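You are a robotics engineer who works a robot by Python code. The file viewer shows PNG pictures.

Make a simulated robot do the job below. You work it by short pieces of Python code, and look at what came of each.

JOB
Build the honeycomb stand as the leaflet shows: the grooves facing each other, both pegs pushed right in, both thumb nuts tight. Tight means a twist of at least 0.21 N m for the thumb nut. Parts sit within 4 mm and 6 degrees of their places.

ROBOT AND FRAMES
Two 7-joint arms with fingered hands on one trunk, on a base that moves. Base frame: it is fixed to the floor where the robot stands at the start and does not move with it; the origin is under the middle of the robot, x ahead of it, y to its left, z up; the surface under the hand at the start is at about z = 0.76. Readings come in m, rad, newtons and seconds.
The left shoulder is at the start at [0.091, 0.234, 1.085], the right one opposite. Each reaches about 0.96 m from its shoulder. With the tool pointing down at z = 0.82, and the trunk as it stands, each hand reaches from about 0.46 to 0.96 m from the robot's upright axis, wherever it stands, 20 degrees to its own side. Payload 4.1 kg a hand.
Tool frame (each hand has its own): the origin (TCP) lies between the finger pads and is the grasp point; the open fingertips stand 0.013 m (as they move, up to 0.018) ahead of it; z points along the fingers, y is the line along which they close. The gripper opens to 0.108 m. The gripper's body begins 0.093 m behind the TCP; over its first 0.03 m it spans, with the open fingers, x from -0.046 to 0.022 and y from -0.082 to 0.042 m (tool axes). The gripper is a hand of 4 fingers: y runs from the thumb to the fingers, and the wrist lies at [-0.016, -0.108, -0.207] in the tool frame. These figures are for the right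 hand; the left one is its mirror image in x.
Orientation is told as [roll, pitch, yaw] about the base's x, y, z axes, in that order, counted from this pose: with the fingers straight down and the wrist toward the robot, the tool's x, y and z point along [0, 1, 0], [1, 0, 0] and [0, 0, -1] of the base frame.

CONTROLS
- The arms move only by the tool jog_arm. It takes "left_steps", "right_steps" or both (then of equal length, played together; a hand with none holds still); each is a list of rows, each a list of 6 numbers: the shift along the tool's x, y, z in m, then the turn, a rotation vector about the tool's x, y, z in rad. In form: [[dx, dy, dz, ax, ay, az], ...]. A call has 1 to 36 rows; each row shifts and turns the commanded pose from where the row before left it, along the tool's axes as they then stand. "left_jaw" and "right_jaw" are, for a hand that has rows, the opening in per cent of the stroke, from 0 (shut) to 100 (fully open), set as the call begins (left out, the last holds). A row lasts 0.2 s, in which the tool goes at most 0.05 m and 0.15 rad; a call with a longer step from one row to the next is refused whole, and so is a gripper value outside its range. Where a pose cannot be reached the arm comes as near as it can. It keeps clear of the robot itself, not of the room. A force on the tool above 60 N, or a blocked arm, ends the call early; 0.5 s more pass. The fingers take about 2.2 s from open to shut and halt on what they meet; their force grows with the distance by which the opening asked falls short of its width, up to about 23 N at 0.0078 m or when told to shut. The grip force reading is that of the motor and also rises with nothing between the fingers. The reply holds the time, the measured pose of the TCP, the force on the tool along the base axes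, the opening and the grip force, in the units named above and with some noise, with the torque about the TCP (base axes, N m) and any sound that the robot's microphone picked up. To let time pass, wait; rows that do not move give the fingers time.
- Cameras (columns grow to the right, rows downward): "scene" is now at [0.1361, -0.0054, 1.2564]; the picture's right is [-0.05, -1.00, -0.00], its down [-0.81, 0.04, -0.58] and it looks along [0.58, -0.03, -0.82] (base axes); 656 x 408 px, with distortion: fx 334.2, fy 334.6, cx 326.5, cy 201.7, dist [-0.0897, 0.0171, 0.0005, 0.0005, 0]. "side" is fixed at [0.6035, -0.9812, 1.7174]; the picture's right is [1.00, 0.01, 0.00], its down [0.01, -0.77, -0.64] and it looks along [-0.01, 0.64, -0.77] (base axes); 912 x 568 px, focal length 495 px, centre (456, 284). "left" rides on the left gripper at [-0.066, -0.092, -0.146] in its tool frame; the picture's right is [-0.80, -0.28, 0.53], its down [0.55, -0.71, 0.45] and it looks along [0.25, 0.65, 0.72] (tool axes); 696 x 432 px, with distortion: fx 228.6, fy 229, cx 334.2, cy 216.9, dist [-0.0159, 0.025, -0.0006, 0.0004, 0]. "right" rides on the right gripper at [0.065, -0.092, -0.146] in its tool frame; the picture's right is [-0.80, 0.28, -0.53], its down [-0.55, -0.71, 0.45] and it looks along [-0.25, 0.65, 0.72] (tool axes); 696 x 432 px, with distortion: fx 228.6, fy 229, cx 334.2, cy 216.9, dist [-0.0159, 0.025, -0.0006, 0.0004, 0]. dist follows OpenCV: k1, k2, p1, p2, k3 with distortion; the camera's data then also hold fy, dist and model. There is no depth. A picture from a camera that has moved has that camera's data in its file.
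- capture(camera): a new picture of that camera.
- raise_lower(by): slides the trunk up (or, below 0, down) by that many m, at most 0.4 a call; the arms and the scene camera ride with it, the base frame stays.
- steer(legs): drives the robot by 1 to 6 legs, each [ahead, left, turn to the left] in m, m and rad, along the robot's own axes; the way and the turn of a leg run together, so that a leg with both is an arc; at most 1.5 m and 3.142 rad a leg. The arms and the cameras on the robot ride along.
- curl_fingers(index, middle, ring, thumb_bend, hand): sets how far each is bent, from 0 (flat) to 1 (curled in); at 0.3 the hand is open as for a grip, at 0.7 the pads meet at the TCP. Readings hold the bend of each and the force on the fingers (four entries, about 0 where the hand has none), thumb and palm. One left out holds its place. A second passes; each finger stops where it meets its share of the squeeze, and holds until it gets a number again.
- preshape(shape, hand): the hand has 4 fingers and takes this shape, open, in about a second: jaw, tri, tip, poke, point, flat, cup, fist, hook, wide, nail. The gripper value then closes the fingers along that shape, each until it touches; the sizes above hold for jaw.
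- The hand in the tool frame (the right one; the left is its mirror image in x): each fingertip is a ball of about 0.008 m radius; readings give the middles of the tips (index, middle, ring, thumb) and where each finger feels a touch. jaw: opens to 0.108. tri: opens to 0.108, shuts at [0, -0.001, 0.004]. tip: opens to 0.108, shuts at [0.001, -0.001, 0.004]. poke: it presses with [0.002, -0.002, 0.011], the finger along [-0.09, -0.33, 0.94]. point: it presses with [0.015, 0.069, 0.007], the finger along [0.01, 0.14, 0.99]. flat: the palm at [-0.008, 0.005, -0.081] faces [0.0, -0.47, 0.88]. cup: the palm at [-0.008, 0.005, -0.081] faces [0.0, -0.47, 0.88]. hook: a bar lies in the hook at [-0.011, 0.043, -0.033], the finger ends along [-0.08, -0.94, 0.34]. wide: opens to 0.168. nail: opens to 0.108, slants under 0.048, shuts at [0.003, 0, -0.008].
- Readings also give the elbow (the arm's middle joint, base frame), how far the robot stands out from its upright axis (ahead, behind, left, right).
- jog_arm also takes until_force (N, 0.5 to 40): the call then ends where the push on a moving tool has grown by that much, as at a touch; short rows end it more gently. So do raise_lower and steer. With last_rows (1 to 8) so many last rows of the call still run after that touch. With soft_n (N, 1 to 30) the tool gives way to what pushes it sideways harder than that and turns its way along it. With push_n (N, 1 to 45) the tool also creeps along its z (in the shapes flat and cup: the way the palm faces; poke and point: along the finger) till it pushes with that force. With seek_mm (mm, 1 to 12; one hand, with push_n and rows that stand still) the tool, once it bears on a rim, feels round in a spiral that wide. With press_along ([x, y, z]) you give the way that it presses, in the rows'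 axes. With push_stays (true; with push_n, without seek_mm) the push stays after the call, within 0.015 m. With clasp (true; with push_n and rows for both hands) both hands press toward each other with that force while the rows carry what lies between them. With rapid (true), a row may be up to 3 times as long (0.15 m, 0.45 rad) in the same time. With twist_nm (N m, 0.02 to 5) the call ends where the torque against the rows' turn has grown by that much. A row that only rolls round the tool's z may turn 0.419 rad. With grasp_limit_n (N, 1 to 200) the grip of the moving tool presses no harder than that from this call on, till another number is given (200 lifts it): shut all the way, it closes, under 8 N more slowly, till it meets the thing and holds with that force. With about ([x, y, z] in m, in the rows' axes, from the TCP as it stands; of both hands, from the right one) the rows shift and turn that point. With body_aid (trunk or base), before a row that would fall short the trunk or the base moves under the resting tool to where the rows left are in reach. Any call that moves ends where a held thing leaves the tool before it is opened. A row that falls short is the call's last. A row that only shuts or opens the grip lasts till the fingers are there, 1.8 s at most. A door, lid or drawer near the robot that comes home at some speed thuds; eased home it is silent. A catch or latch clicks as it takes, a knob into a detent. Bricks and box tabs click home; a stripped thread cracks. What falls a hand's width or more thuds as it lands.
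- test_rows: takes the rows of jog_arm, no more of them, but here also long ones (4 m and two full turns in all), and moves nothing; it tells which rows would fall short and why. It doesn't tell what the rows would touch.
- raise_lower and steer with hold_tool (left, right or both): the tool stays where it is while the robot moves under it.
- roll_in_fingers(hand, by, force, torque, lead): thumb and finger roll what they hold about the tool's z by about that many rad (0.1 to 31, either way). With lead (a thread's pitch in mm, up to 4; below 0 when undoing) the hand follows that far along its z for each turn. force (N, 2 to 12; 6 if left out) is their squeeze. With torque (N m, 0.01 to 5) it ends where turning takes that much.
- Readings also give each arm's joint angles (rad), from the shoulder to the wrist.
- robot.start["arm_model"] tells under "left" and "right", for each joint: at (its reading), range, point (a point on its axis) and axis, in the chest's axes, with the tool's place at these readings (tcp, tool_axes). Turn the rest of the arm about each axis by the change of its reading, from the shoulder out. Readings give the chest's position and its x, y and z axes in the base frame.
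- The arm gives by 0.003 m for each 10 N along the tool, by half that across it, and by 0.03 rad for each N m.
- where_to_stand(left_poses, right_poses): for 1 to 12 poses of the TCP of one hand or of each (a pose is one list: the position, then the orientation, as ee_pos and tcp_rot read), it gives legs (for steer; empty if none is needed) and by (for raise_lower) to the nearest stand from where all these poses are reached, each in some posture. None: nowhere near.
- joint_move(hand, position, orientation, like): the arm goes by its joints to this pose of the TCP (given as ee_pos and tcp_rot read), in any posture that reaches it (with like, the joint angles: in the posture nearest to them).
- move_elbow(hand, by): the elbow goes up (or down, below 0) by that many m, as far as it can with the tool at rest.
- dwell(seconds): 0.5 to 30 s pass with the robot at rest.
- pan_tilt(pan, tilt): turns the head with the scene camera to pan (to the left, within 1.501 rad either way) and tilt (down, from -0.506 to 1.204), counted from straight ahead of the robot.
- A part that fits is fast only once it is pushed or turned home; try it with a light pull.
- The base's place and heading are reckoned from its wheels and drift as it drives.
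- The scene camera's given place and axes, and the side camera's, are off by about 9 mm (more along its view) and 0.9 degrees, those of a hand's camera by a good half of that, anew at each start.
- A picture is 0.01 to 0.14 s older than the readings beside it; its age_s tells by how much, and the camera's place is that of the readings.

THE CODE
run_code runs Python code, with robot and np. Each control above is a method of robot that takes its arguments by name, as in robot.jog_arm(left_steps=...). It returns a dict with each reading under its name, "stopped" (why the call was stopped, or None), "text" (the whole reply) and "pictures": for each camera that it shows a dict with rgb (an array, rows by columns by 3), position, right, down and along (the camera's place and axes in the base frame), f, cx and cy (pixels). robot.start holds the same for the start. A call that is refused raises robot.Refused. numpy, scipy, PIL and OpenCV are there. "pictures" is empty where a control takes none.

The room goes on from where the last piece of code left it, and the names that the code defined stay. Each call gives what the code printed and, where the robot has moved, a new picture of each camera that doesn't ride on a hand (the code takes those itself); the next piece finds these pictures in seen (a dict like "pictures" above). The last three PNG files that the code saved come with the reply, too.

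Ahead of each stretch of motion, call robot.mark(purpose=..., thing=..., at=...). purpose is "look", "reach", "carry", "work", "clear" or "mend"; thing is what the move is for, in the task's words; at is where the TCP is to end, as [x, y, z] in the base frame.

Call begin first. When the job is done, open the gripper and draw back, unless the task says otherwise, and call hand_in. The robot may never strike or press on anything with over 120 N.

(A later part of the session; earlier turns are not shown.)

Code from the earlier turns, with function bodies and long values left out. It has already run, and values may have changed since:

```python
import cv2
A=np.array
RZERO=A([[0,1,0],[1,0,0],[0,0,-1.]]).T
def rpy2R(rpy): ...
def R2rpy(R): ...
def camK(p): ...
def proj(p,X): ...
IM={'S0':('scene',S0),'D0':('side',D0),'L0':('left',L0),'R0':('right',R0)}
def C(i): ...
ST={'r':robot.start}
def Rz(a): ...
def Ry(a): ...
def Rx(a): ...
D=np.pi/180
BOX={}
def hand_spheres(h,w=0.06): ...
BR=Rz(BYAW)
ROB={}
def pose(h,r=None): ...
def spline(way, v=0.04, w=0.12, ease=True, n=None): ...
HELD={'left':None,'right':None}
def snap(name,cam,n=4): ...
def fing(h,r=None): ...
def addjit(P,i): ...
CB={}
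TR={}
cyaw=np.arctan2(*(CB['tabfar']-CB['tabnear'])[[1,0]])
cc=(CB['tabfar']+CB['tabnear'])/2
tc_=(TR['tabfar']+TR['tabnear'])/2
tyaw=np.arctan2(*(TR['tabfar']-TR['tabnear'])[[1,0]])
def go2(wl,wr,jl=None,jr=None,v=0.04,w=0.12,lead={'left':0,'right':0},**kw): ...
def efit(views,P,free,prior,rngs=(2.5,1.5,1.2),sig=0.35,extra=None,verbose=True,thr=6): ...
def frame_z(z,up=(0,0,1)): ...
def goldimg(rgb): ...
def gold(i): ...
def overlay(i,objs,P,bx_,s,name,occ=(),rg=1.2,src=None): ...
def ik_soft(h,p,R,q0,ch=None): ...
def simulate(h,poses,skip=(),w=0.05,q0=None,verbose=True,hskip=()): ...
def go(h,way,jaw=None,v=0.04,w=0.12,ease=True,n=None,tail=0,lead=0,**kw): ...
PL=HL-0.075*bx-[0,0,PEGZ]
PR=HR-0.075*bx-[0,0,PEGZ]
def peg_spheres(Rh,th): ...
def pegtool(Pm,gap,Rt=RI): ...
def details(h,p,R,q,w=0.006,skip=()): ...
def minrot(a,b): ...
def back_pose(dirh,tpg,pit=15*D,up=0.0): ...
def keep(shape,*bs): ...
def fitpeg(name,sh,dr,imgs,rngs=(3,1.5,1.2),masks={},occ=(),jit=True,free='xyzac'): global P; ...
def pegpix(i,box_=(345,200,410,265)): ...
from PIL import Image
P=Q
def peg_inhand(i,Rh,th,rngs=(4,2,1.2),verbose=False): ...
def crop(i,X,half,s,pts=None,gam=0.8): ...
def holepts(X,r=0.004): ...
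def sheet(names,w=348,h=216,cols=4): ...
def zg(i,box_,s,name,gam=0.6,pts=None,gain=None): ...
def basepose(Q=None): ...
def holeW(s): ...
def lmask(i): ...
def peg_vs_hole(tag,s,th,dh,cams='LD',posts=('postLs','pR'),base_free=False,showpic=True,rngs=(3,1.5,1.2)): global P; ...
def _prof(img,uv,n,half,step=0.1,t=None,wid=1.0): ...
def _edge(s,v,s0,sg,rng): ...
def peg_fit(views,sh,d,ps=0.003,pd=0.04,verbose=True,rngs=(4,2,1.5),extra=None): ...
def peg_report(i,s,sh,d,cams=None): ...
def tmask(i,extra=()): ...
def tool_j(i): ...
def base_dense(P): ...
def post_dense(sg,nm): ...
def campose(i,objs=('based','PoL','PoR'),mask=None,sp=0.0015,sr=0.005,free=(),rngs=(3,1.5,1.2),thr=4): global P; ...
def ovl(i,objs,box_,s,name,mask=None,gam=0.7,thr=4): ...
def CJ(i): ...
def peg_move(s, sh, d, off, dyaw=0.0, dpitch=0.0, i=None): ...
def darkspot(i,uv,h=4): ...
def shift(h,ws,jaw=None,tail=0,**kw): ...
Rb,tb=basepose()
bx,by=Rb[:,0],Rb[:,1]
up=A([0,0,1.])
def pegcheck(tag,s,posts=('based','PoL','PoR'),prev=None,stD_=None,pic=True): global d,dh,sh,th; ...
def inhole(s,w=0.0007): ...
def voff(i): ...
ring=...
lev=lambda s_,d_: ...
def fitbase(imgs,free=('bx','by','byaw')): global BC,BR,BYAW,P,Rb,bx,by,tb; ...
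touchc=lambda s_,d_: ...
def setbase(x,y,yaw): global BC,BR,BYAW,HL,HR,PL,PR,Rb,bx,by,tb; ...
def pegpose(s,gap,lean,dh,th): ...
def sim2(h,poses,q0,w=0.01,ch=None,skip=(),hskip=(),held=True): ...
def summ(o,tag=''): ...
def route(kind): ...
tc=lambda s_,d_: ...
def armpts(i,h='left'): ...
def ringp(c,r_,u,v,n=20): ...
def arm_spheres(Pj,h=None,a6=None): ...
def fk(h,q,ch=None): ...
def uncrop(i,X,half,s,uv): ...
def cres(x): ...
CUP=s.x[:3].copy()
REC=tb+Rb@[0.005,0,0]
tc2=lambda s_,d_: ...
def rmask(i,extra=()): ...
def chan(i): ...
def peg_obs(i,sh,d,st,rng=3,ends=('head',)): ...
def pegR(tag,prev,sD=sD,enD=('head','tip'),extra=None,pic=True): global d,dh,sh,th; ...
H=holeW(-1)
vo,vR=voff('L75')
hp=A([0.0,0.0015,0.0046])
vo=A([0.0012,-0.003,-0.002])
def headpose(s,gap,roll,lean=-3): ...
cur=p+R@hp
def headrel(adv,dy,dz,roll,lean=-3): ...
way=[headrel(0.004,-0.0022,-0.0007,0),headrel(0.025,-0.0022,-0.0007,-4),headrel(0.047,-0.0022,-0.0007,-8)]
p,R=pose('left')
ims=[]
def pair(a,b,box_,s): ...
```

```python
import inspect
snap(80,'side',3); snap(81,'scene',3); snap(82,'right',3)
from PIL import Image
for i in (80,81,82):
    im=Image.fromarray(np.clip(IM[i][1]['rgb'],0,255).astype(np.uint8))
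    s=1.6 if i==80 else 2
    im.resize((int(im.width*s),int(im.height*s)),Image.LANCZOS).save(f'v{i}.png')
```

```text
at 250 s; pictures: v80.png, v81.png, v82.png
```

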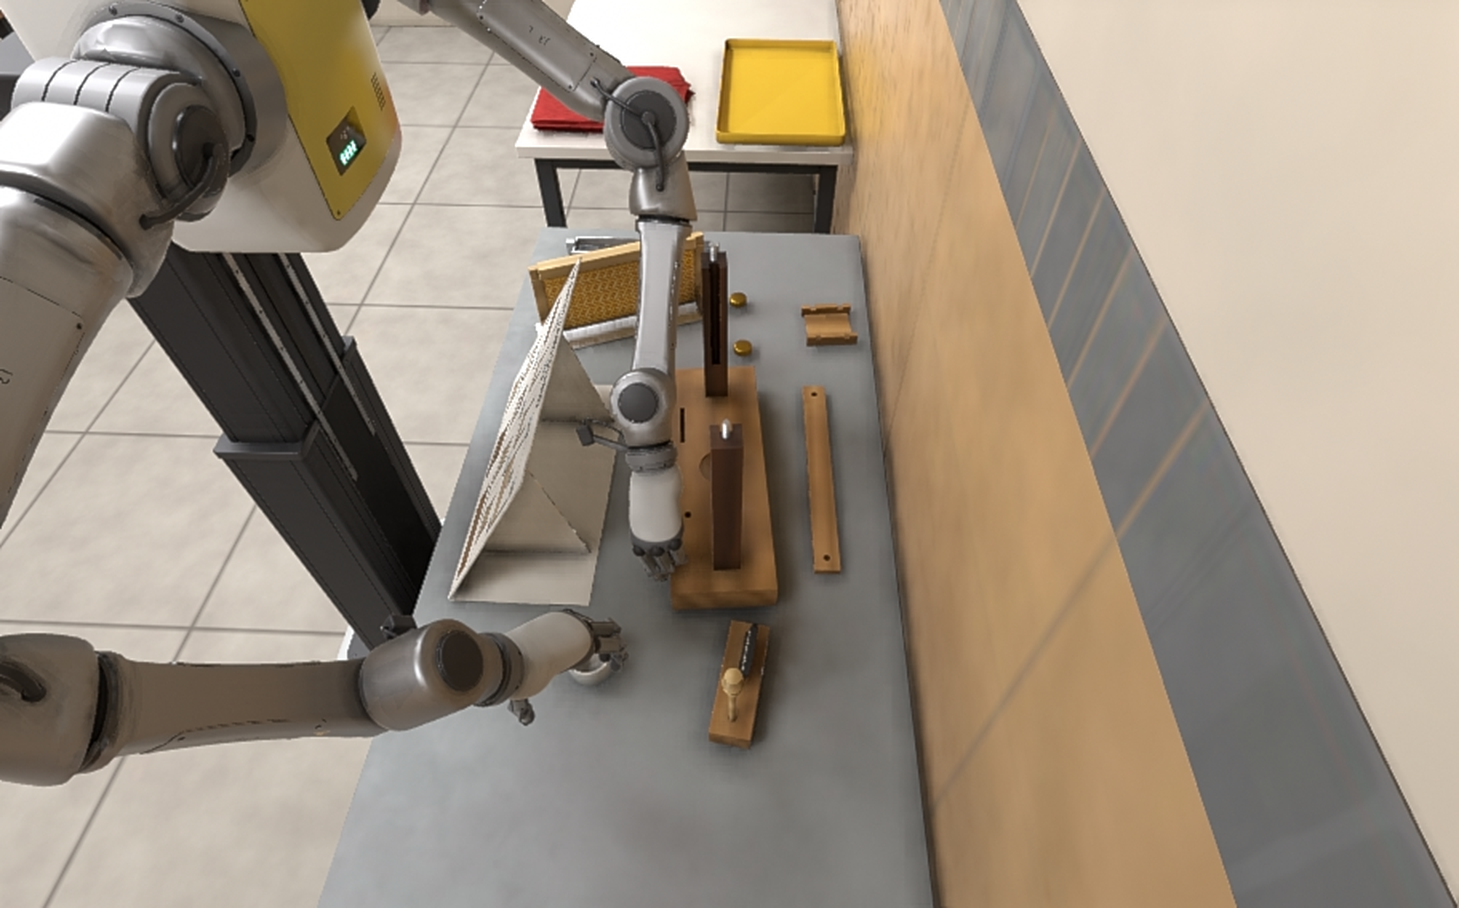

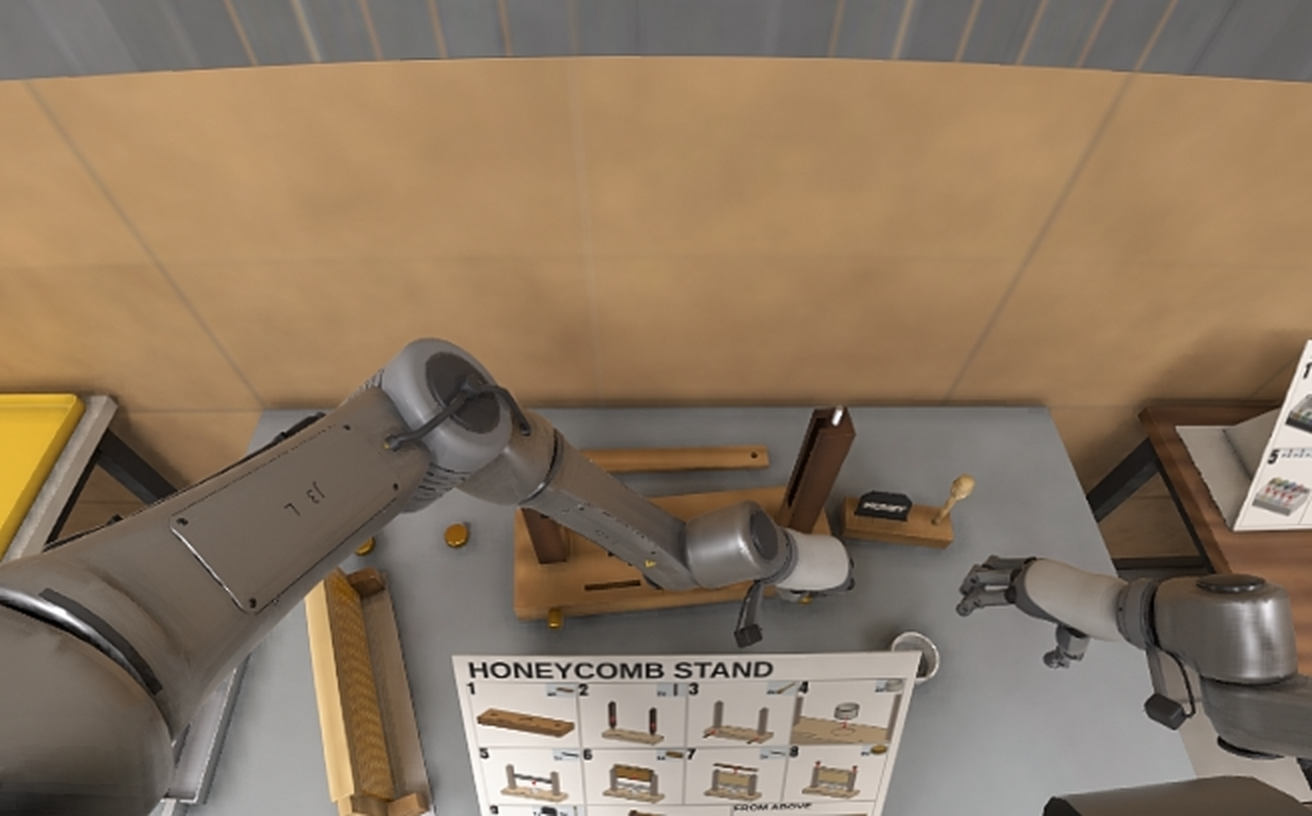

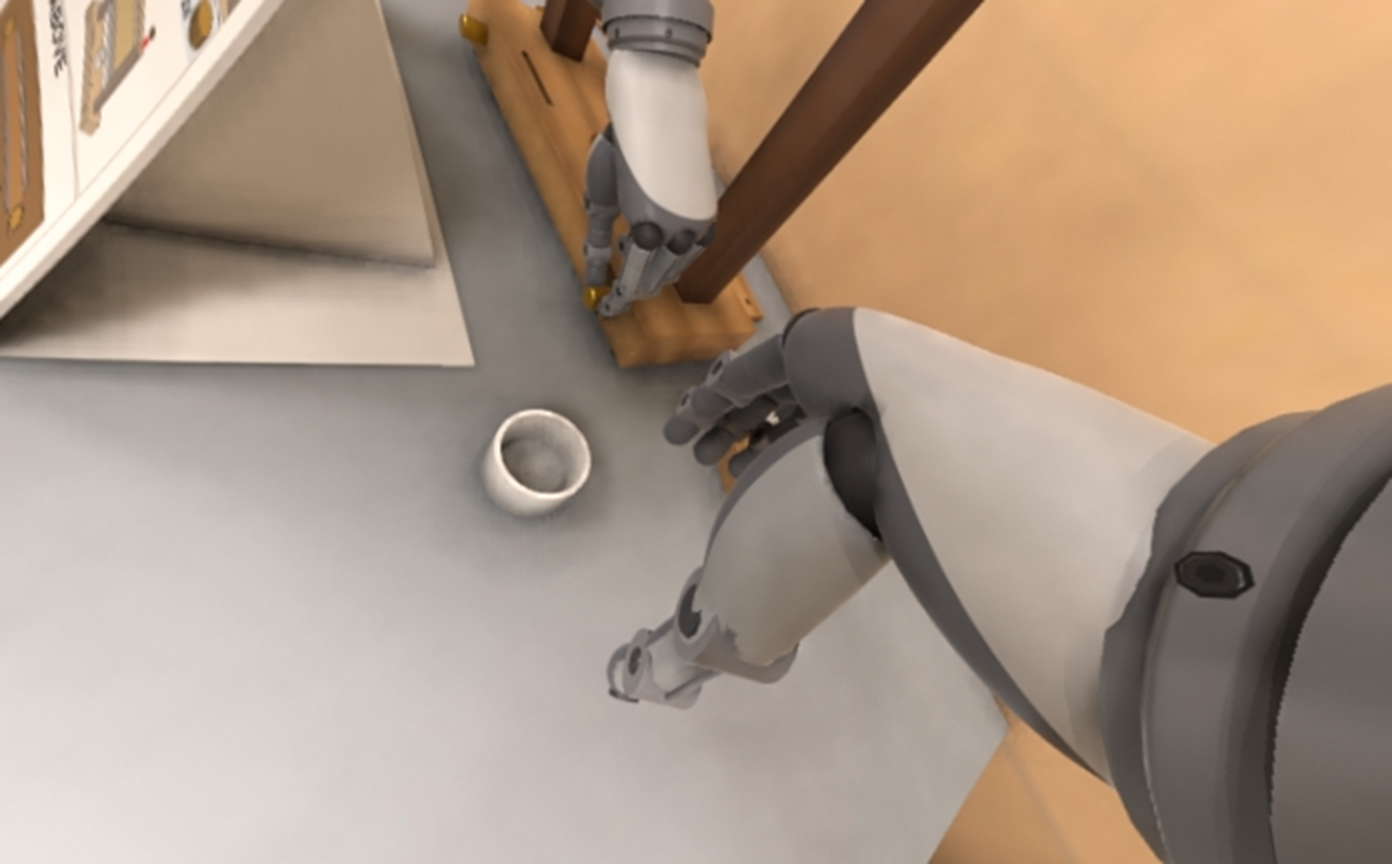

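```python
for a,b in ((80,'D80'),(81,'S80'),(82,'R80')):
    IM[b]=IM.pop(a); ROB[b]=ROB.pop(a); addjit(P,b)
print(list(IM.keys()))
import os
fs=sorted([f for f in os.listdir('.') if f.endswith('.png')],key=os.path.getmtime)
print(fs[:60]); print(os.getcwd())
```

```text
['S0', 'D0', 'L0', 'R0', 'S1', 'R1', 'L1', 'D1', 'S2', 'R2', 'L2', 'D2', 'R3', 'S3', 'D3', 'R4', 'R5', 'D5', 'R6', 'D6', 'S6', 'R7', 'D7', 'R8', 'D8', 'R9', 'D9', 'R10', 'R11', 'R12', 'R13', 'R14', 'S14', 'D14', 'L14', 'R15', 'S15', 'D15', 'R16', 'S16', 'D16', 'L17', 'R17', 'S17', 'D17', 'L18', 'L19', 'R19', 'S19', 'D19', 'L20', 'R20', 'S20', 'D20', 'L21', 'R21', 'S21', 'D21', 'L22', 'R22', 'S22', 'D22', 'R0g', 'L14g', 'L2g', 'S0g', 'D1g', 'L17g', 'L18g', 'L23', 'S23', 'L24', 'L25', 'L26', 'S26', 'D26', 'R26', 'L26g', 'D26g', 'S26g', 'L27', 'S27', 'D27', 'L27g', 'D27g', 'S27g', 'L28', 'D28', 'L29', 'D29', 'L30', 'S30', 'D30', 'L30g', 'S30g', 'D30g', 'L31', 'L32', 'L33', 'L34', 'L35', 'D35', 'L36', 'S36', 'D36', 'L36g', 'D36g', 'L37', 'L38', 'L39', 'L40', 'L41', 'L42', 'L42g', 'L43', 'L43g', 'L44', 'D44', 'S44', 'L44g', 'D44g', 'L45', 'D45', 'L46', 'D46', 'L47', 'D47', 'L48', 'D48', 'L49', 'D49', 'L50', 'L51', 'D51', 'L52', 'D52', 'L53', 'D53', 'L54', 'L55', 'L56', 'L57', 'L58', 'L59', 'D59', 'L60', 'L61', 'L62', 'L63', 'L64', 'L65', 'D65', 'L66', 'D66', 'S66', 'L67', 'L68', 'D68', 'S68', 'L69', 'S69', 'L70', 'D70', 'S70', 'L71', 'D71', 'R71', 'L72', 'D72', 'R72', 'L73', 'D73', 'R73', 'L74', 'D74', 'R74', 'L75', 'D75', 'L76', 'D76', 'R76', 'L77', 'D77', 'R77', 'L78', 'D78', 'R78', 'L79', 'D79', 'R79', 'D80', 'S80', 'R80']
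['scene0.png', 'side0.png', 'left0.png', 'right0.png', 'leaf.png', 'c.png', 'a.png', 'b.png', 'v80.png', 'v81.png', 'v82.png']
/workdir/runs/start0
at 250 s; pictures: none, as the robot has not moved
```

View /workdir/runs/start0/leaf.png

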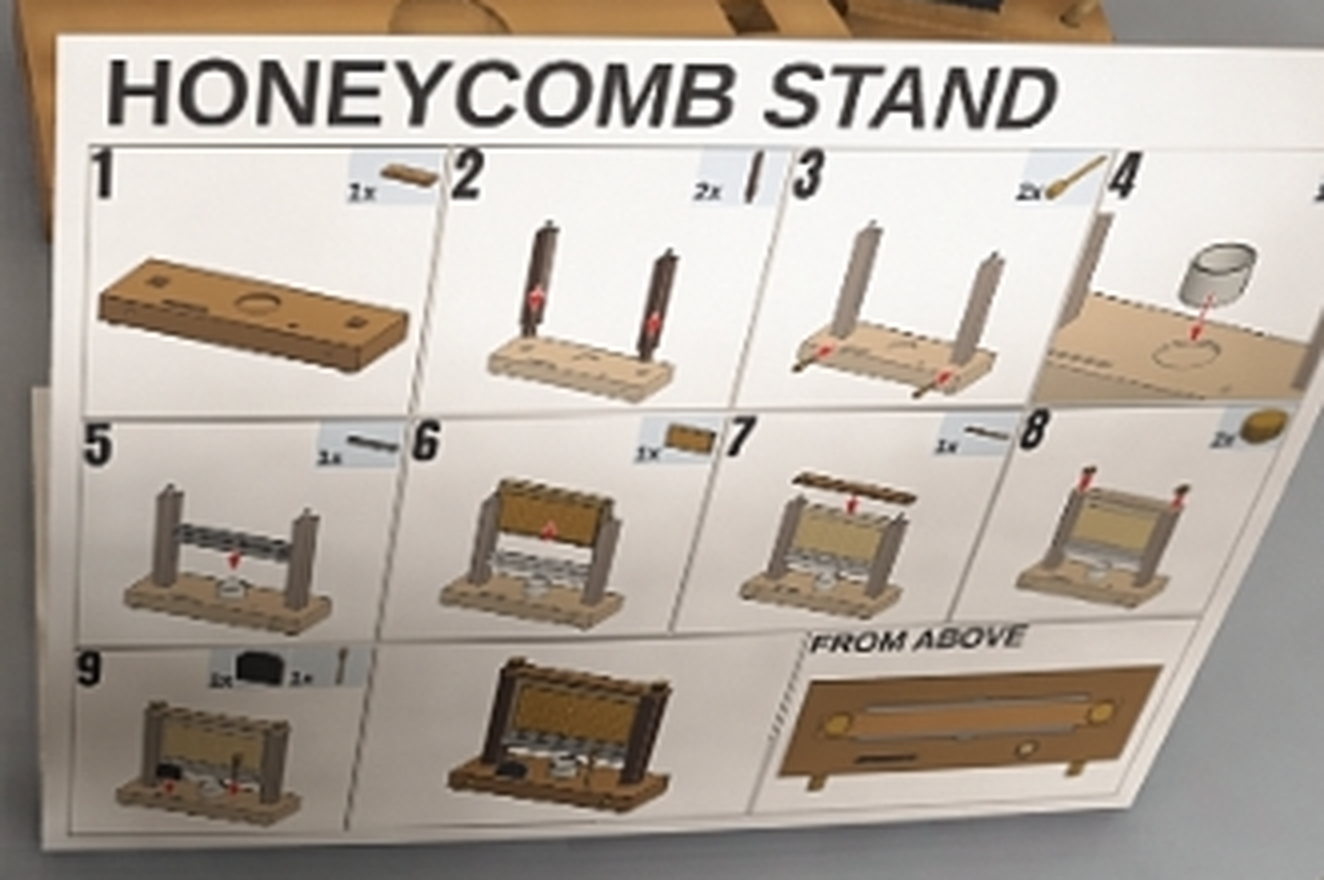

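```python
print(CUP,REC)
ang=np.linspace(0,2*np.pi,24,endpoint=False)
def ring(c,r,n=24):
    a=np.linspace(0,2*np.pi,n,endpoint=False); return A(c)+r*np.c_[np.cos(a),np.sin(a),0*a]
pts=np.r_[ring([CUP[0],CUP[1],0.795],0.030),ring([CUP[0],CUP[1],0.759],0.030)]
ims=[]
for i,half,s in (('R80',40,8),('S80',20,16),('D80',25,13)):
    u=proj(C(i),[CUP[0],CUP[1],0.78])[0]; b=(int(u[0]-half),int(u[1]-half),int(u[0]+half),int(u[1]+half))
    zg(i,b,s,'a.png',gam=1.0,pts=proj(C(i),pts)); ims.append(np.array(Image.open('a.png'))[:640,:640])
Image.fromarray(np.hstack([cv2.resize(x,(530,530)) for x in ims])).save('a.png')
```

```text
[ 0.419  -0.54    0.7944] [ 0.5802 -0.25    0.811 ]
at 250 s; pictures: a.png
```

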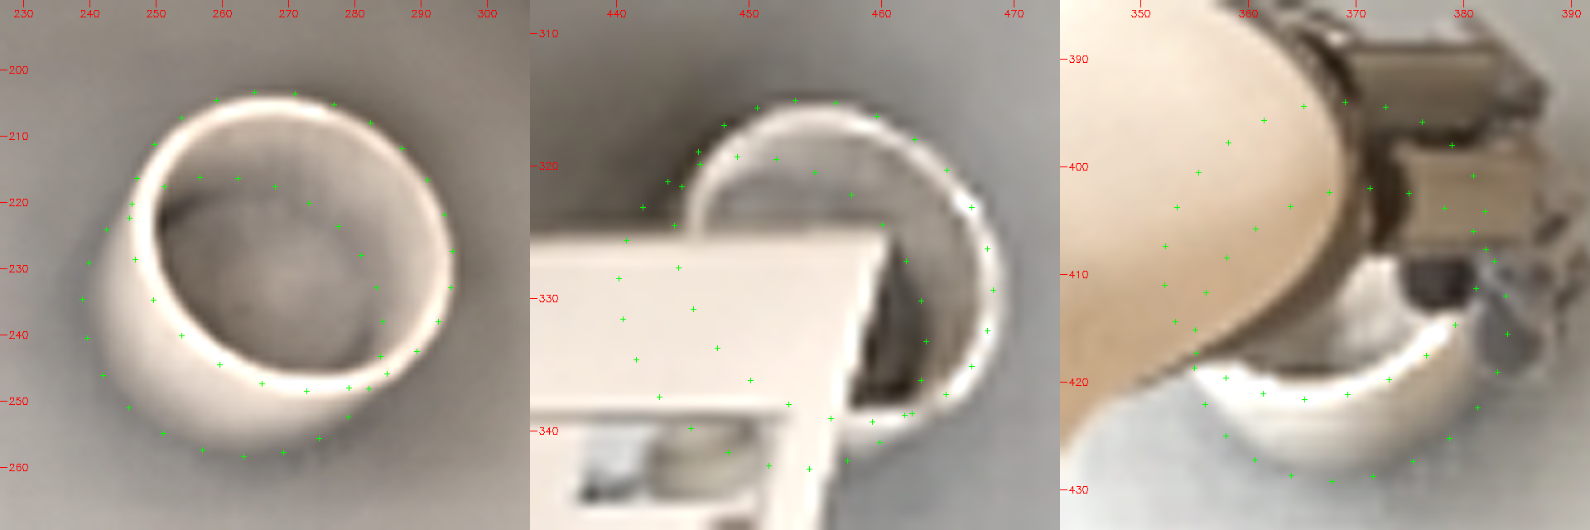

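```python
Y=lambda yaw,pitch=0,roll=0: rpy2R([roll*D,pitch*D,yaw*D])
qR=A(ST['r']['right_joint angles']); qL=A(ST['r']['left_joint angles'])
# held cup spheres (tool frame): cup centre at z_tool ~ +0.01
def cupS():
    S=[]
    for z in (-0.004,0.024):
        for a in np.linspace(0,6.283,10,endpoint=False): S.append([0.025*np.cos(a),0.025*np.sin(a),z,0.006])
    return A(S)
HELD['right']=None
st=pose('right')
for ypick in (45,):
    pk=(A([CUP[0],CUP[1],0.787]),Y(ypick))
    o=sim2('right',spline([st,(A([CUP[0],CUP[1]-0.01,0.84]),Y(ypick)),pk]),qR,w=0.088,hskip=('cup0','table')); summ(o,'pick')
    q1=o[-1][0]
    HELD['right']=cupS()
    for zz in (0.90,0.94,0.98):
      for yp in (10,20,30,40):
        way=[pk,(pk[0]+[0,0,0.04],pk[1]),(A([0.455,-0.51,zz-0.02]),Y(ypick)),(A([0.505,-0.41,zz]),Y((ypick+yp)/2)),(A([0.56,-0.285,zz-0.01]),Y(yp)),(A([REC[0],REC[1],0.865]),Y(yp)),(A([REC[0],REC[1],0.832]),Y(yp))]
        o=sim2('right',spline(way),q1,w=0.06,hskip=('cup0','table','base')); summ(o,f'z{zz} yp{yp}')
    HELD['right']=None
```

```text
pick 6 arm (0.127, 'easel', 4) hand (0.052, 'efoot', 5) held (9, None, 0) bad [] marg 0.61 dq 0.07 q [ 0.01  1.14 -1.16  1.71 -0.26 -0.09  0.96] elb [ 0.16 -0.77  1.23]
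z0.9 yp10 14 arm (-0.015, 'easel', 13) hand (-0.007, 'postR', 7) held (0.026, 'postR', 7) bad [] marg 0.39 dq 0.17 q [ 0.45  0.51 -1.34  1.7  -0.1  -1.12  1.38] elb [ 0.33 -0.58  1.11]
z0.9 yp20 14 arm (-0.001, 'easel', 13) hand (-0.007, 'postR', 7) held (0.025, 'postR', 7) bad [] marg 0.40 dq 0.15 q [ 0.5   0.56 -1.38  1.71 -0.05 -0.99  1.28] elb [ 0.34 -0.6   1.12]
z0.9 yp30 14 arm (0.013, 'easel', 7) hand (-0.002, 'postR', 7) held (0.024, 'postR', 7) bad [] marg 0.42 dq 0.13 q [ 0.55  0.61 -1.44  1.72  0.02 -0.85  1.17] elb [ 0.36 -0.61  1.14]
z0.9 yp40 14 arm (0.02, 'easel', 7) hand (-0.001, 'postR', 6) held (0.024, 'postR', 7) bad [] marg 0.43 dq 0.13 q [ 0.62  0.65 -1.51  1.71  0.09 -0.71  1.07] elb [ 0.38 -0.62  1.16]
z0.94 yp10 15 arm (-0.007, 'easel', 14) hand (-0.009, 'postR', 7) held (0.025, 'postR', 8) bad [] marg 0.29 dq 0.20 q [ 0.49  0.52 -1.39  1.7  -0.09 -1.12  1.44] elb [ 0.34 -0.58  1.12]
z0.94 yp20 15 arm (0.004, 'easel', 14) hand (-0.009, 'postR', 7) held (0.025, 'postR', 8) bad [] marg 0.30 dq 0.17 q [ 0.52  0.57 -1.42  1.71 -0.04 -0.98  1.32] elb [ 0.35 -0.6   1.13]
z0.94 yp30 15 arm (0.017, 'easel', 14) hand (-0.008, 'postR', 7) held (0.026, 'postR', 8) bad [] marg 0.31 dq 0.14 q [ 0.57  0.61 -1.46  1.72  0.01 -0.85  1.2 ] elb [ 0.36 -0.61  1.15]
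z0.94 yp40 15 arm (0.034, 'easel', 14) hand (-0.002, 'postR', 7) held (0.026, 'postR', 8) bad [] marg 0.32 dq 0.14 q [ 0.62  0.65 -1.51  1.71  0.08 -0.71  1.08] elb [ 0.38 -0.62  1.16]
z0.98 yp10 17 arm (-0.0, 'easel', 16) hand (-0.009, 'postR', 8) held (0.025, 'postR', 9) bad [] marg 0.18 dq 0.21 q [ 0.53  0.54 -1.44  1.71 -0.07 -1.11  1.49] elb [ 0.35 -0.59  1.13]
z0.98 yp20 17 arm (0.008, 'easel', 16) hand (-0.009, 'postR', 8) held (0.025, 'postR', 9) bad [] marg 0.19 dq 0.18 q [ 0.55  0.58 -1.46  1.72 -0.04 -0.98  1.36] elb [ 0.36 -0.6   1.14]
z0.98 yp30 17 arm (0.02, 'easel', 16) hand (-0.008, 'postR', 8) held (0.027, 'postR', 9) bad [] marg 0.20 dq 0.16 q [ 0.58  0.62 -1.48  1.71  0.01 -0.84  1.23] elb [ 0.37 -0.61  1.15]
z0.98 yp40 17 arm (0.034, 'easel', 16) hand (-0.002, 'postR', 8) held (0.026, 'postR', 9) bad [] marg 0.22 dq 0.14 q [ 0.63  0.65 -1.52  1.71  0.08 -0.71  1.08] elb [ 0.38 -0.62  1.17]
at 250 s; pictures: none, as the robot has not moved
```

```python
def minclr(o): return min(min(x[2][0],x[3][0],x[4][0]) for x in o)
HELD['right']=cupS()
pk=(A([CUP[0],CUP[1],0.787]),Y(45))
res=[]
for zz in (0.90,0.94,0.98):
  for xm in (0.465,0.48):
    for ym in (45,55):
      for yp in (35,40,45):
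        way=[pk,(pk[0]+[0,0,0.04],pk[1]),(A([0.445,-0.505,zz-0.03]),Y(45)),(A([xm,-0.41,zz]),Y(ym)),(A([xm+0.03,-0.30,zz]),Y(yp)),(A([0.565,-0.255,zz-0.02]),Y(yp)),(A([REC[0],REC[1],0.865]),Y(yp)),(A([REC[0],REC[1],0.832]),Y(yp))]
        o=sim2('right',spline(way,v=0.025),q1,w=0.06,hskip=('cup0','table','base','efoot')); res.append((minclr(o),zz,xm,ym,yp,o))
res.sort(key=lambda t:-t[0])
for t in res[:6]: summ(t[5],str(t[:5]))
HELD['right']=None
```

```text
(0.035, 0.98, 0.465, 55, 40) 27 arm (0.035, 'easel', 26) hand (0.042, 'postR', 12) held (0.071, 'postR', 13) bad [] marg 0.16 dq 0.11 q [ 0.63  0.65 -1.53  1.71  0.08 -0.71  1.09] elb [ 0.38 -0.62  1.17]
(0.033, 0.98, 0.465, 45, 40) 27 arm (0.033, 'easel', 26) hand (0.036, 'postR', 12) held (0.07, 'postR', 13) bad [] marg 0.14 dq 0.09 q [ 0.62  0.65 -1.51  1.71  0.08 -0.71  1.07] elb [ 0.38 -0.62  1.16]
(0.032, 0.94, 0.465, 55, 40) 24 arm (0.032, 'easel', 23) hand (0.041, 'easel', 9) held (0.071, 'postR', 11) bad [] marg 0.26 dq 0.11 q [ 0.62  0.65 -1.5   1.71  0.09 -0.72  1.06] elb [ 0.38 -0.62  1.16]
(0.03, 0.94, 0.465, 45, 40) 24 arm (0.03, 'easel', 23) hand (0.037, 'postR', 10) held (0.071, 'postR', 11) bad [] marg 0.25 dq 0.09 q [ 0.6   0.64 -1.48  1.71  0.1  -0.72  1.03] elb [ 0.37 -0.62  1.16]
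(0.03, 0.94, 0.465, 45, 45) 24 arm (0.03, 'postR', 21) hand (0.037, 'postR', 10) held (0.071, 'postR', 11) bad [] marg 0.25 dq 0.09 q [ 0.63  0.66 -1.51  1.71  0.15 -0.66  0.96] elb [ 0.38 -0.62  1.17]
(0.03, 0.94, 0.465, 55, 45) 24 arm (0.03, 'postR', 22) hand (0.041, 'easel', 9) held (0.071, 'postR', 11) bad [] marg 0.27 dq 0.09 q [ 0.65  0.66 -1.53  1.7   0.13 -0.65  0.99] elb [ 0.38 -0.62  1.17]
at 250 s; pictures: none, as the robot has not moved
```

```python
X=A([0.413,0.333,0.775]); cand=[]
for i,(cam,p) in IM.items():
    if i.endswith('g'): continue
    c=C(i); d=X-c['position']; z=d@c['along']
    if z<0.05: continue
    u=proj(c,X)[0]; H,W=p['rgb'].shape[:2]
    if 20<u[0]<W-20 and 20<u[1]<H-20 and np.arccos(z/np.linalg.norm(d))<1.05: cand.append((np.linalg.norm(d)/camK(p)[0][0,0]*1e3,i,np.round(u)))
cand.sort(key=lambda t:t[0]); print(cand[:25])
Image.fromarray(sheet([c[1] for c in cand[:12]],w=396,h=246)).save('a.png')
```

```text
[(np.float64(2.013579165477175), 'S0', array([124., 245.])), (np.float64(2.6186660576114877), 'S1', array([174., 296.])), (np.float64(2.6380005136957108), 'S16', array([ 64., 319.])), (np.float64(2.6380895231522317), 'S15', array([ 64., 319.])), (np.float64(2.6389153577327686), 'S14', array([ 64., 319.])), (np.float64(2.710826901306156), 'R16', array([179., 381.])), (np.float64(2.7763773009120003), 'S17', array([ 80., 327.])), (np.float64(2.7804183545474492), 'S27', array([ 80., 327.])), (np.float64(2.7824994650593724), 'S66', array([ 80., 327.])), (np.float64(2.783105813768023), 'S36', array([ 80., 327.])), (np.float64(2.783467248731808), 'S19', array([ 80., 327.])), (np.float64(2.7856066928652834), 'S44', array([ 81., 327.])), (np.float64(2.786474631607037), 'S30', array([ 81., 328.])), (np.float64(2.7864809013731904), 'S20',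 array([ 80., 327.])), (np.float64(2.7868074141309025), 'S22', array([ 80., 327.])), (np.float64(2.7871843332624433), 'S23', array([ 81., 328.])), (np.float64(2.7874225398866233), 'S21', array([ 80., 327.])), (np.float64(2.7876469482781654), 'S26', array([ 81., 327.])), (np.float64(2.7905251938793416), 'R15', array([195., 387.])), (np.float64(2.8274507608365895), 'S6', array([ 86., 330.])), (np.float64(2.828238667030385), 'S3', array([ 86., 330.])), (np.float64(2.83060532283936), 'S2', array([ 86., 330.])), (np.float64(2.854012168471811), 'R14', array([207., 393.])), (np.float64(3.0708115038093897), 'S68', array([108., 341.])), (np.float64(3.0708115038093897), 'S69', array([108., 341.]))]
at 250 s; pictures: a.png
```

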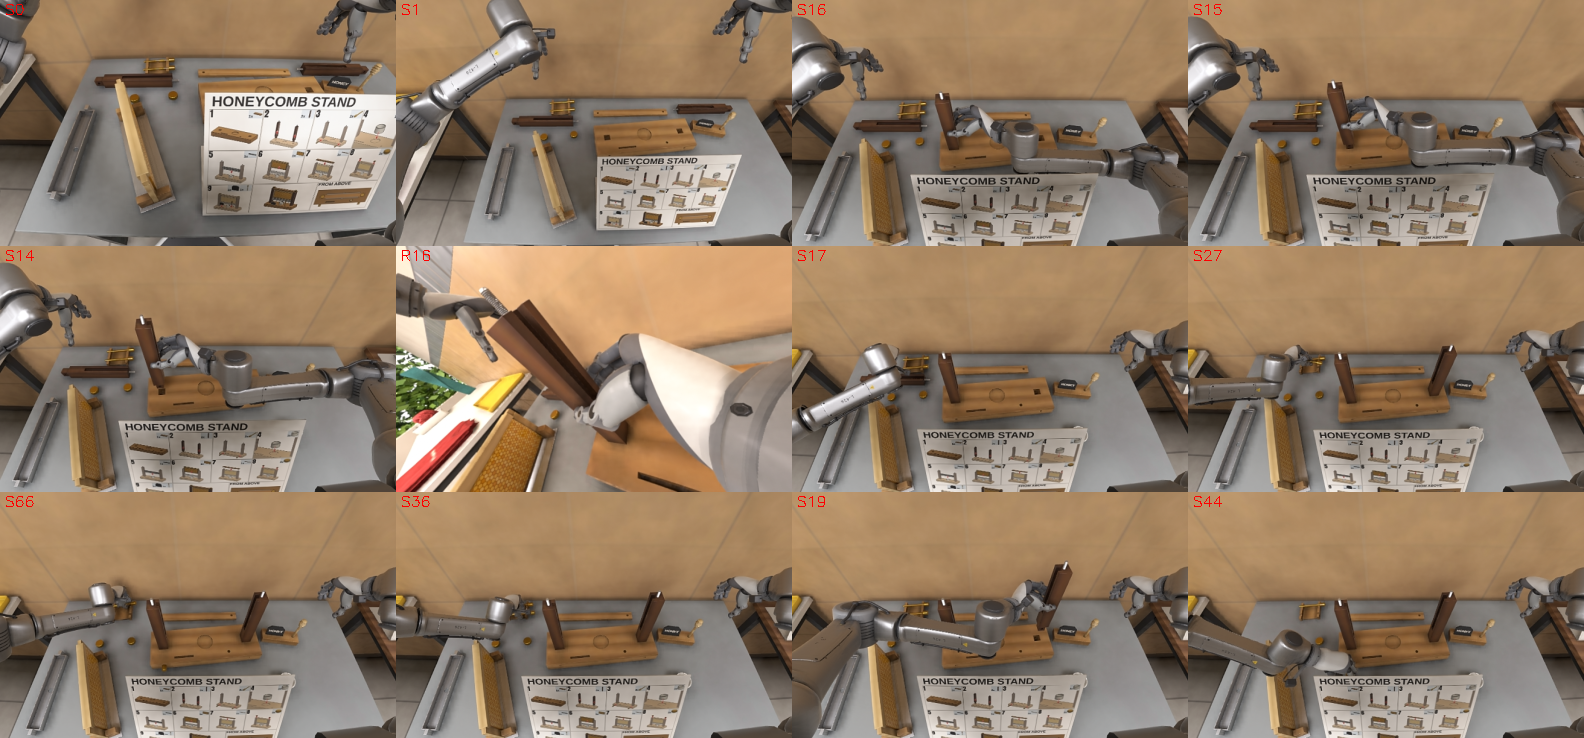

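```python
zg('S0',(60,140,320,370),4,'a.png',gam=0.9)
print(TR,tc_,tyaw); print(CB,cc,cyaw)
st=pose('left'); print(st[0],np.round(R2rpy(st[1]),2))
hov=(A([0.413,0.36,0.90]),Y(-91.6))
routes={
'up':[(st[0]+[-0.012,0,0.05],st[1]),(A([0.485,-0.39,0.93]),Y(-88)),(A([0.48,-0.28,1.03]),Y(-90)),(A([0.47,-0.05,1.05]),Y(-90)),(A([0.43,0.22,1.02]),Y(-91)),hov],
'up2':[(st[0]+[-0.012,0,0.05],st[1]),(A([0.485,-0.39,0.93]),Y(-88)),(A([0.475,-0.28,1.0]),Y(-90)),(A([0.47,-0.05,1.0]),Y(-90)),(A([0.43,0.22,1.0]),Y(-91)),hov],
}
for k,way in routes.items():
    o=sim2('left',spline([st]+way),qL,w=0.03,hskip=('pegRh','base')); summ(o,k)
for x in o: print(np.round(x[0],2),x[1],x[2],x[3],np.round(x[5],2))
```

```text
{'farL': array([0.5487, 0.356 , 0.7809]), 'farR': array([0.5511, 0.3073, 0.7792]), 'nearR': array([0.2776, 0.3128, 0.781 ]), 'nearL': array([0.28  , 0.3648, 0.7804]), 'tabfar': array([0.5623, 0.3288, 0.7933]), 'tabnear': array([0.2638, 0.337 , 0.7912])} [0.4131 0.3329 0.7922] -0.02767678904212064
{'farL': array([0.5219, 0.1896, 0.9167]), 'farR': array([0.5286, 0.167 , 0.9179]), 'nearR': array([0.2749, 0.074 , 0.9214]), 'nearL': array([0.2689, 0.0959, 0.9182]), 'tabfar': array([0.54  , 0.1834, 0.9185]), 'tabnear': array([0.2568, 0.0791, 0.9197])} [0.3984 0.1312 0.9191] 0.3530739945235796
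[ 0.5057 -0.4147  0.7998] [ 0.14 -0.04 -1.51]
up 27 arm (0.036, 'postL', 0) hand (0.016, 'easel', 2) held (9, None, 0) bad [] marg 0.12 dq 0.25 q [ 0.77  1.48 -2.07  1.37 -0.06  0.85  0.38] elb [0.27 0.41 1.4 ]
up2 26 arm (0.036, 'postL', 0) hand (0.017, 'easel', 2) held (9, None, 0) bad [] marg 0.24 dq 0.13 q [ 0.77  1.48 -2.05  1.36 -0.07  0.85  0.38] elb [0.27 0.41 1.4 ]
[ 1.17  0.   -2.2   1.22 -0.2  -0.26  1.58] True (0.036, 'postL') (0.037, 'postR') [ 0.49 -0.04  1.24]
[ 1.25  0.03 -2.2   1.35 -0.14 -0.33  1.57] True (0.051, 'postL') (0.031, 'easel') [ 0.51 -0.04  1.27]
[ 1.36  0.07 -2.2   1.47 -0.05 -0.31  1.58] True (0.071, 'studL') (0.017, 'easel') [ 0.52 -0.04  1.31]
[ 1.46  0.12 -2.2   1.59  0.02 -0.26  1.58] True (0.086, 'studL') (0.041, 'postR') [ 0.54 -0.03  1.35]
[ 1.51  0.19 -2.19  1.7   0.03 -0.27  1.58] True (0.091, 'studL') (0.042, 'postR') [ 0.55 -0.02  1.38]
[ 1.55  0.29 -2.19  1.83  0.01 -0.29  1.57] True (0.088, 'postL') (0.05, 'postR') [0.55 0.02 1.4 ]
[ 1.57  0.39 -2.2   1.93 -0.02 -0.29  1.54] True (0.081, 'studL') (0.068, 'postR') [0.55 0.05 1.42]
[ 1.55  0.49 -2.22  2.   -0.05 -0.29  1.49] True (0.079, 'studL') (0.084, 'easel') [0.55 0.09 1.43]
[ 1.52  0.59 -2.23  2.05 -0.07 -0.29  1.42] True (0.083, 'studL') (0.082, 'easel') [0.54 0.13 1.42]
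[ 1.48  0.69 -2.24  2.1  -0.09 -0.27  1.35] True (0.094, 'studL') (0.065, 'postL') [0.53 0.17 1.42]
[ 1.45  0.8  -2.26  2.13 -0.11 -0.23  1.27] True (0.105, 'studL') (0.052, 'postL') [0.51 0.21 1.43]
[ 1.43  0.9  -2.27  2.16 -0.12 -0.18  1.2 ] True (0.119, 'studL') (0.043, 'postL') [0.49 0.25 1.43]
[ 1.41  1.01 -2.29  2.16 -0.13 -0.12  1.12] True (0.14, 'studL') (0.038, 'postL') [0.47 0.28 1.44]
[ 1.39  1.1  -2.31  2.16 -0.16 -0.05  1.08] True (0.166, 'studL') (0.037, 'postL') [0.44 0.31 1.44]
[ 1.38  1.2  -2.33  2.13 -0.23  0.04  1.07] True (0.197, 'studL') (0.052, 'postL') [0.42 0.33 1.45]
[ 1.34  1.3  -2.31  2.09 -0.36  0.15  1.11] True (0.217, 'comb0') (0.07, 'easel') [0.39 0.36 1.46]
[ 1.26  1.4  -2.23  2.04 -0.48  0.26  1.15] True (0.225, 'comb0') (0.076, 'comb0') [0.35 0.38 1.46]
[ 1.19  1.49 -2.17  2.01 -0.49  0.36  1.09] True (0.238, 'comb0') (0.069, 'comb0') [0.32 0.39 1.46]
[ 1.14  1.56 -2.14  1.96 -0.46  0.44  1.  ] True (0.255, 'comb0') (0.068, 'comb0') [0.29 0.4  1.46]
[ 1.1   1.61 -2.12  1.91 -0.43  0.52  0.91] True (0.27, 'comb0') (0.069, 'comb0') [0.27 0.41 1.47]
[ 1.06  1.65 -2.11  1.85 -0.39  0.6   0.83] True (0.285, 'comb0') (0.079, 'comb0') [0.26 0.41 1.47]
[ 1.01  1.65 -2.09  1.77 -0.34  0.66  0.73] True (0.292, 'comb0') (0.09, 'comb0') [0.25 0.41 1.47]
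[ 0.94  1.62 -2.08  1.67 -0.26  0.71  0.62] True (0.294, 'comb0') (0.103, 'comb0') [0.25 0.41 1.46]
[ 0.87  1.57 -2.07  1.55 -0.17  0.77  0.5 ] True (0.294, 'comb0') (0.114, 'comb0') [0.26 0.41 1.43]
[ 0.8   1.52 -2.06  1.43 -0.1   0.82  0.42] True (0.296, 'comb0') (0.11, 'tray0') [0.27 0.41 1.41]
[ 0.77  1.48 -2.05  1.36 -0.07  0.85  0.38] True (0.288, 'tray0') (0.096, 'tray0') [0.27 0.41 1.4 ]
at 250 s; pictures: a.png
```

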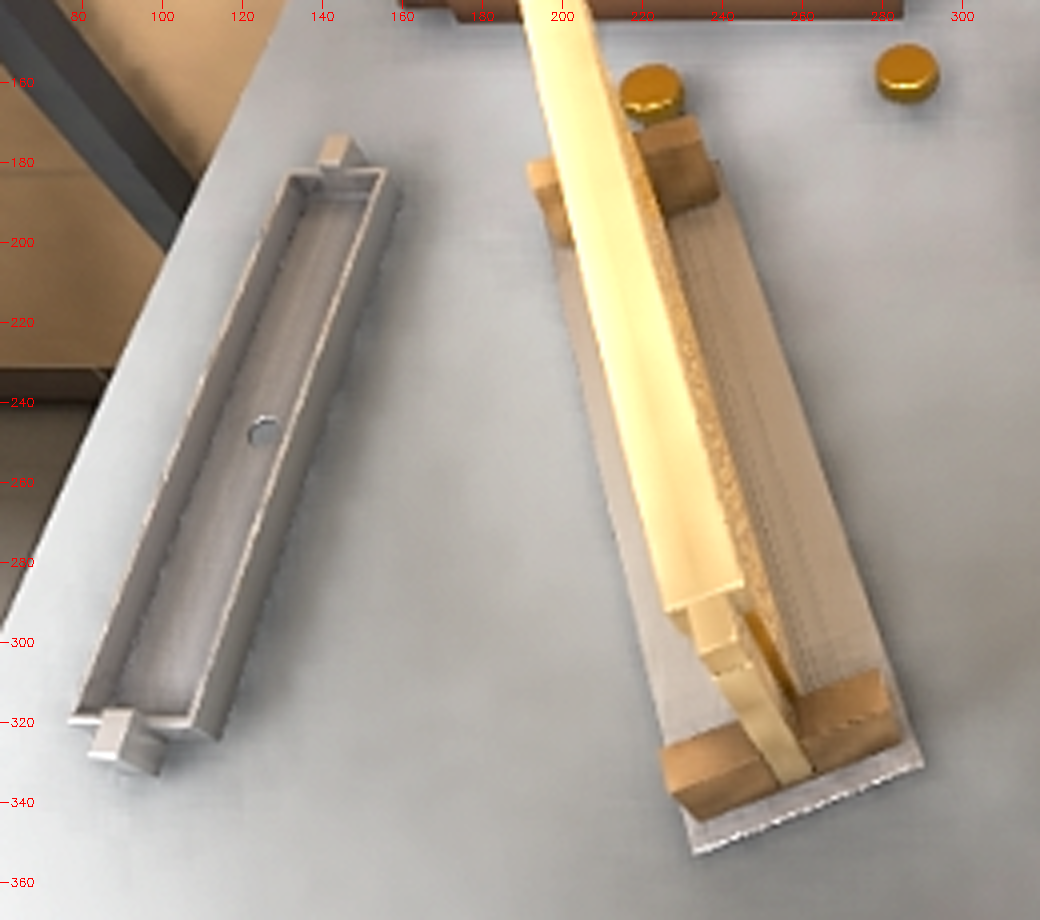

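```python
st=pose('left')
best=[]
for x1 in (0.500,0.506):
  for x2 in (0.50,0.51,0.52):
    for y2 in (-0.37,-0.34):
      way=[(A([x1,-0.413,0.845]),st[1]),(A([x2,y2,0.92]),Y(-88)),(A([0.495,-0.25,1.0]),Y(-90))]
      o=sim2('left',spline([st]+way,v=0.02),qL,w=0.035,hskip=('pegRh','base')); best.append((minclr(o),x1,x2,y2,o,way))
best.sort(key=lambda t:-t[0])
for t in best[:4]: summ(t[4],str(t[:4]))
wayA=best[0][5]; qA=best[0][4][-1][0]
wayB=[(A([0.47,-0.05,1.02]),Y(-90)),(A([0.43,0.22,1.0]),Y(-91)),(A([0.405,0.345,0.88]),Y(-91.6))]
o=sim2('left',spline([wayA[-1]]+wayB),qA,w=0.035); summ(o,'B')
Rc=Y(45); pc=A([CUP[0],CUP[1],0.787])-Rc@A([-0.008,0,0])
wayR=[(pc+[0,-0.012,0.06],Rc),(pc+[0,0,0.02],Rc),(pc,Rc)]
o=sim2('right',spline([pose('right')]+wayR,v=0.02),qR,w=0.088,hskip=('table','cup0')); summ(o,'R')
# clearance of fingertips to the cup on the way
for p,R in spline([pose('right')]+wayR,v=0.01):
    S=hand_spheres('right',0.088).copy(); S[:,:3]=S[:,:3]@R.T+p
    dr=np.hypot(S[:,0]-CUP[0],S[:,1]-CUP[1])-0.030; dz=S[:,2]-0.795
    d=np.hypot(np.maximum(dr,0),np.maximum(dz,0))-S[:,3]; print(np.round(p,3),round(d.min(),4),end=' | ')
```

```text
(0.027, 0.5, 0.5, -0.34) 16 arm (0.032, 'postL', 0) hand (0.027, 'easel', 4) held (9, None, 0) bad [] marg 0.36 dq 0.08 q [ 1.53  0.55 -2.2   1.99  0.01 -0.24  1.38] elb [0.55 0.11 1.42]
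(0.025, 0.506, 0.5, -0.34) 16 arm (0.032, 'postL', 0) hand (0.025, 'postR', 6) held (9, None, 0) bad [] marg 0.36 dq 0.07 q [ 1.53  0.55 -2.2   1.99  0.   -0.24  1.39] elb [0.55 0.11 1.43]
(0.024, 0.5, 0.5, -0.37) 16 arm (0.032, 'postL', 0) hand (0.024, 'postR', 7) held (9, None, 0) bad [] marg 0.36 dq 0.08 q [ 1.53  0.55 -2.2   1.99  0.01 -0.24  1.39] elb [0.55 0.11 1.43]
(0.024, 0.506, 0.5, -0.37) 16 arm (0.032, 'postL', 0) hand (0.024, 'postR', 7) held (9, None, 0) bad [] marg 0.36 dq 0.07 q [ 1.53  0.55 -2.2   1.99  0.   -0.24  1.39] elb [0.55 0.11 1.43]
B 19 arm (0.075, 'studL', 0) hand (0.041, 'postL', 4) held (9, None, 0) bad [] marg 0.17 dq 0.18 q [ 0.73  1.45 -2.04  1.39 -0.05  0.79  0.36] elb [0.27 0.41 1.39]
R 10 arm (0.121, 'easel', 7) hand (0.045, 'efoot', 9) held (9, None, 0) bad [] marg 0.59 dq 0.05 q [-0.    1.14 -1.16  1.72 -0.26 -0.11  0.96] elb [ 0.16 -0.77  1.23]
[ 0.416 -0.612  0.889] 0.0824 | [ 0.415 -0.603  0.886] 0.0797 | [ 0.415 -0.593  0.883] 0.0761 | [ 0.415 -0.583  0.879] 0.072 | [ 0.414 -0.574  0.874] 0.0672 | [ 0.414 -0.567  0.869] 0.0619 | [ 0.414 -0.56   0.863] 0.0564 | [ 0.413 -0.554  0.857] 0.0508 | [ 0.413 -0.549  0.851] 0.0453 | [ 0.413 -0.545  0.844] 0.0399 | [ 0.413 -0.541  0.836] 0.0333 | [ 0.413 -0.538  0.827] 0.0263 | [ 0.413 -0.535  0.817] 0.0202 | [ 0.413 -0.534  0.808] 0.0158 | [ 0.413 -0.534  0.799] 0.014 | [ 0.413 -0.534  0.791] 0.014 | [ 0.413 -0.534  0.787] 0.014 |
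at 250 s; pictures: none, as the robot has not moved
```

```python
robot.mark(purpose='clear',thing='peg',at=[0.495,-0.25,1.0])
r=go('left',wayA,jaw=34,v=0.035,lead=2)
fing('left')
snap('D81','side',3); snap('S81','scene',3); snap('L81','left',3); snap('R81','right',3)
Image.fromarray(sheet(['L81','R81'],w=696,h=432,cols=2)).save('a.png')
```

```text
go left 12 rows; stopped None err [ 0.   3.9 -1.9] [ 0.1 -0.3  0.3] F [0.7, 0.4, -0.2] w 0.0372 q [1.564, 0.525, -2.25, 1.96, -0.202, -0.227, 1.625] elb [0.5513, 0.108, 1.4384]  clr (0.063, 'studL')
   tips [[0.0009, 0.0273, 0.0046], [0.0107, -0.0048, -0.051], [0.0272, -0.0083, -0.0592], [0.0019, -0.0268, 0.0035]] 
   touch None ff [0.0, 0.1, 0.1, 0.0, 0.1, 0.1] w 0.0372 g 0.0 F [0.7, 0.4, -0.2] T [0.01, -0.02, -0.03]
at 253 s; pictures: scene, side, a.png
```

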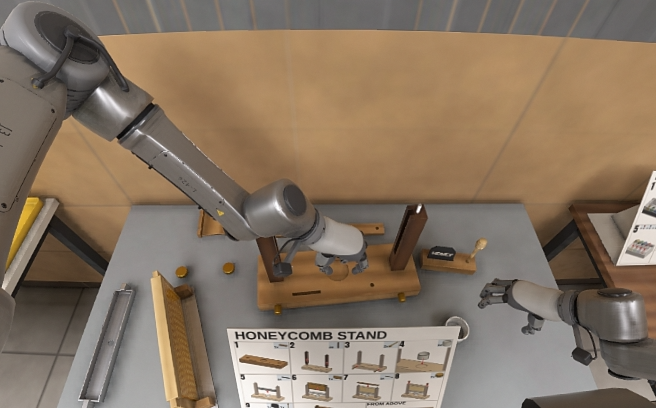

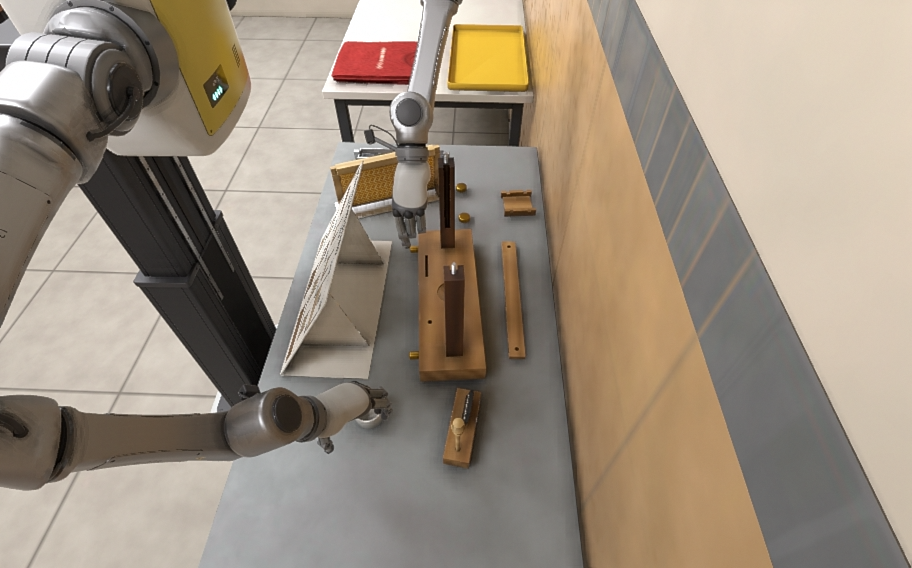

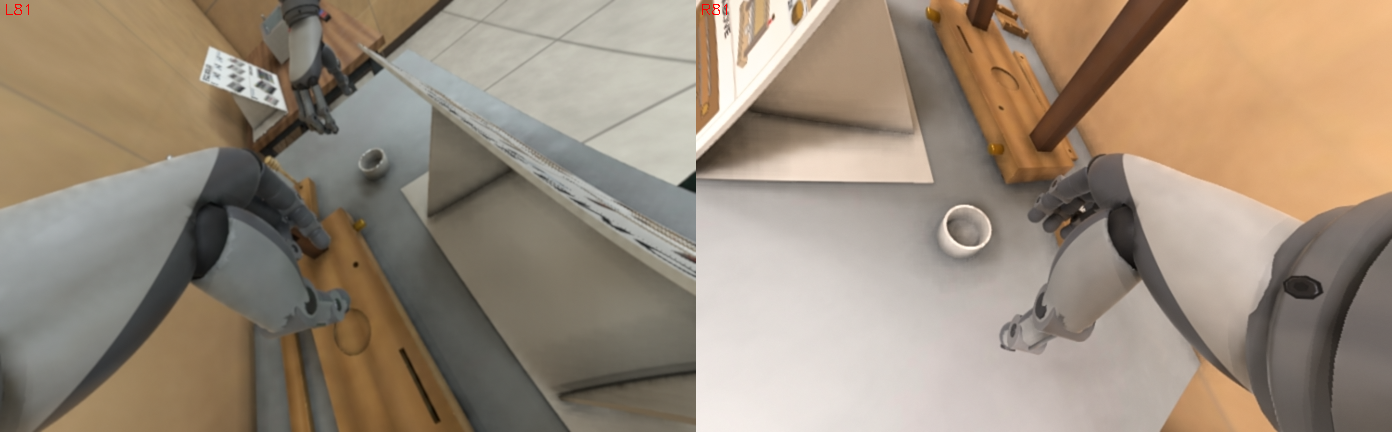

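```python
qL=A(ST['r']['left_joint angles'])
o=sim2('left',spline([pose('left')]+wayB),qL,w=0.035); summ(o,'B')
if minclr(o)>0.03:
    robot.mark(purpose='reach',thing='cup',at=[float(x) for x in pc])
    r=go2(wayB,wayR,jl=80,lead={'left':0,'right':6})
    snap('D82','side',3); snap('S82','scene',3); snap('L82','left',3); snap('R82','right',3)
    Image.fromarray(sheet(['L82','R82'],w=696,h=432,cols=2)).save('a.png')
```

```text
B 19 arm (0.067, 'studL', 0) hand (0.04, 'postL', 4) held (9, None, 0) bad [] marg 0.23 dq 0.13 q [ 0.69  1.46 -1.98  1.38 -0.09  0.79  0.39] elb [0.27 0.41 1.38]
stopped None 
  go2 left 19 err [ 2.5 -1.3 -0.6] [-0.2  0.4 -0.1] F [-0.4, -0.3, 0.4] w 0.0896 q [0.733, 1.464, -2.033, 1.408, -0.066, 0.784, 0.377] elb [0.2734, 0.4137, 1.3854]
  go2 right 19 err [-1.4 -0.3 -0.5] [ 0.1 -0.3 -0. ] F [-0.6, 0.3, -0.3] w 0.0876 q [-0.03, 1.141, -1.129, 1.733, -0.248, -0.099, 0.927] elb [0.1504, -0.7671, 1.2305]
at 258 s; pictures: scene, side, a.png
```

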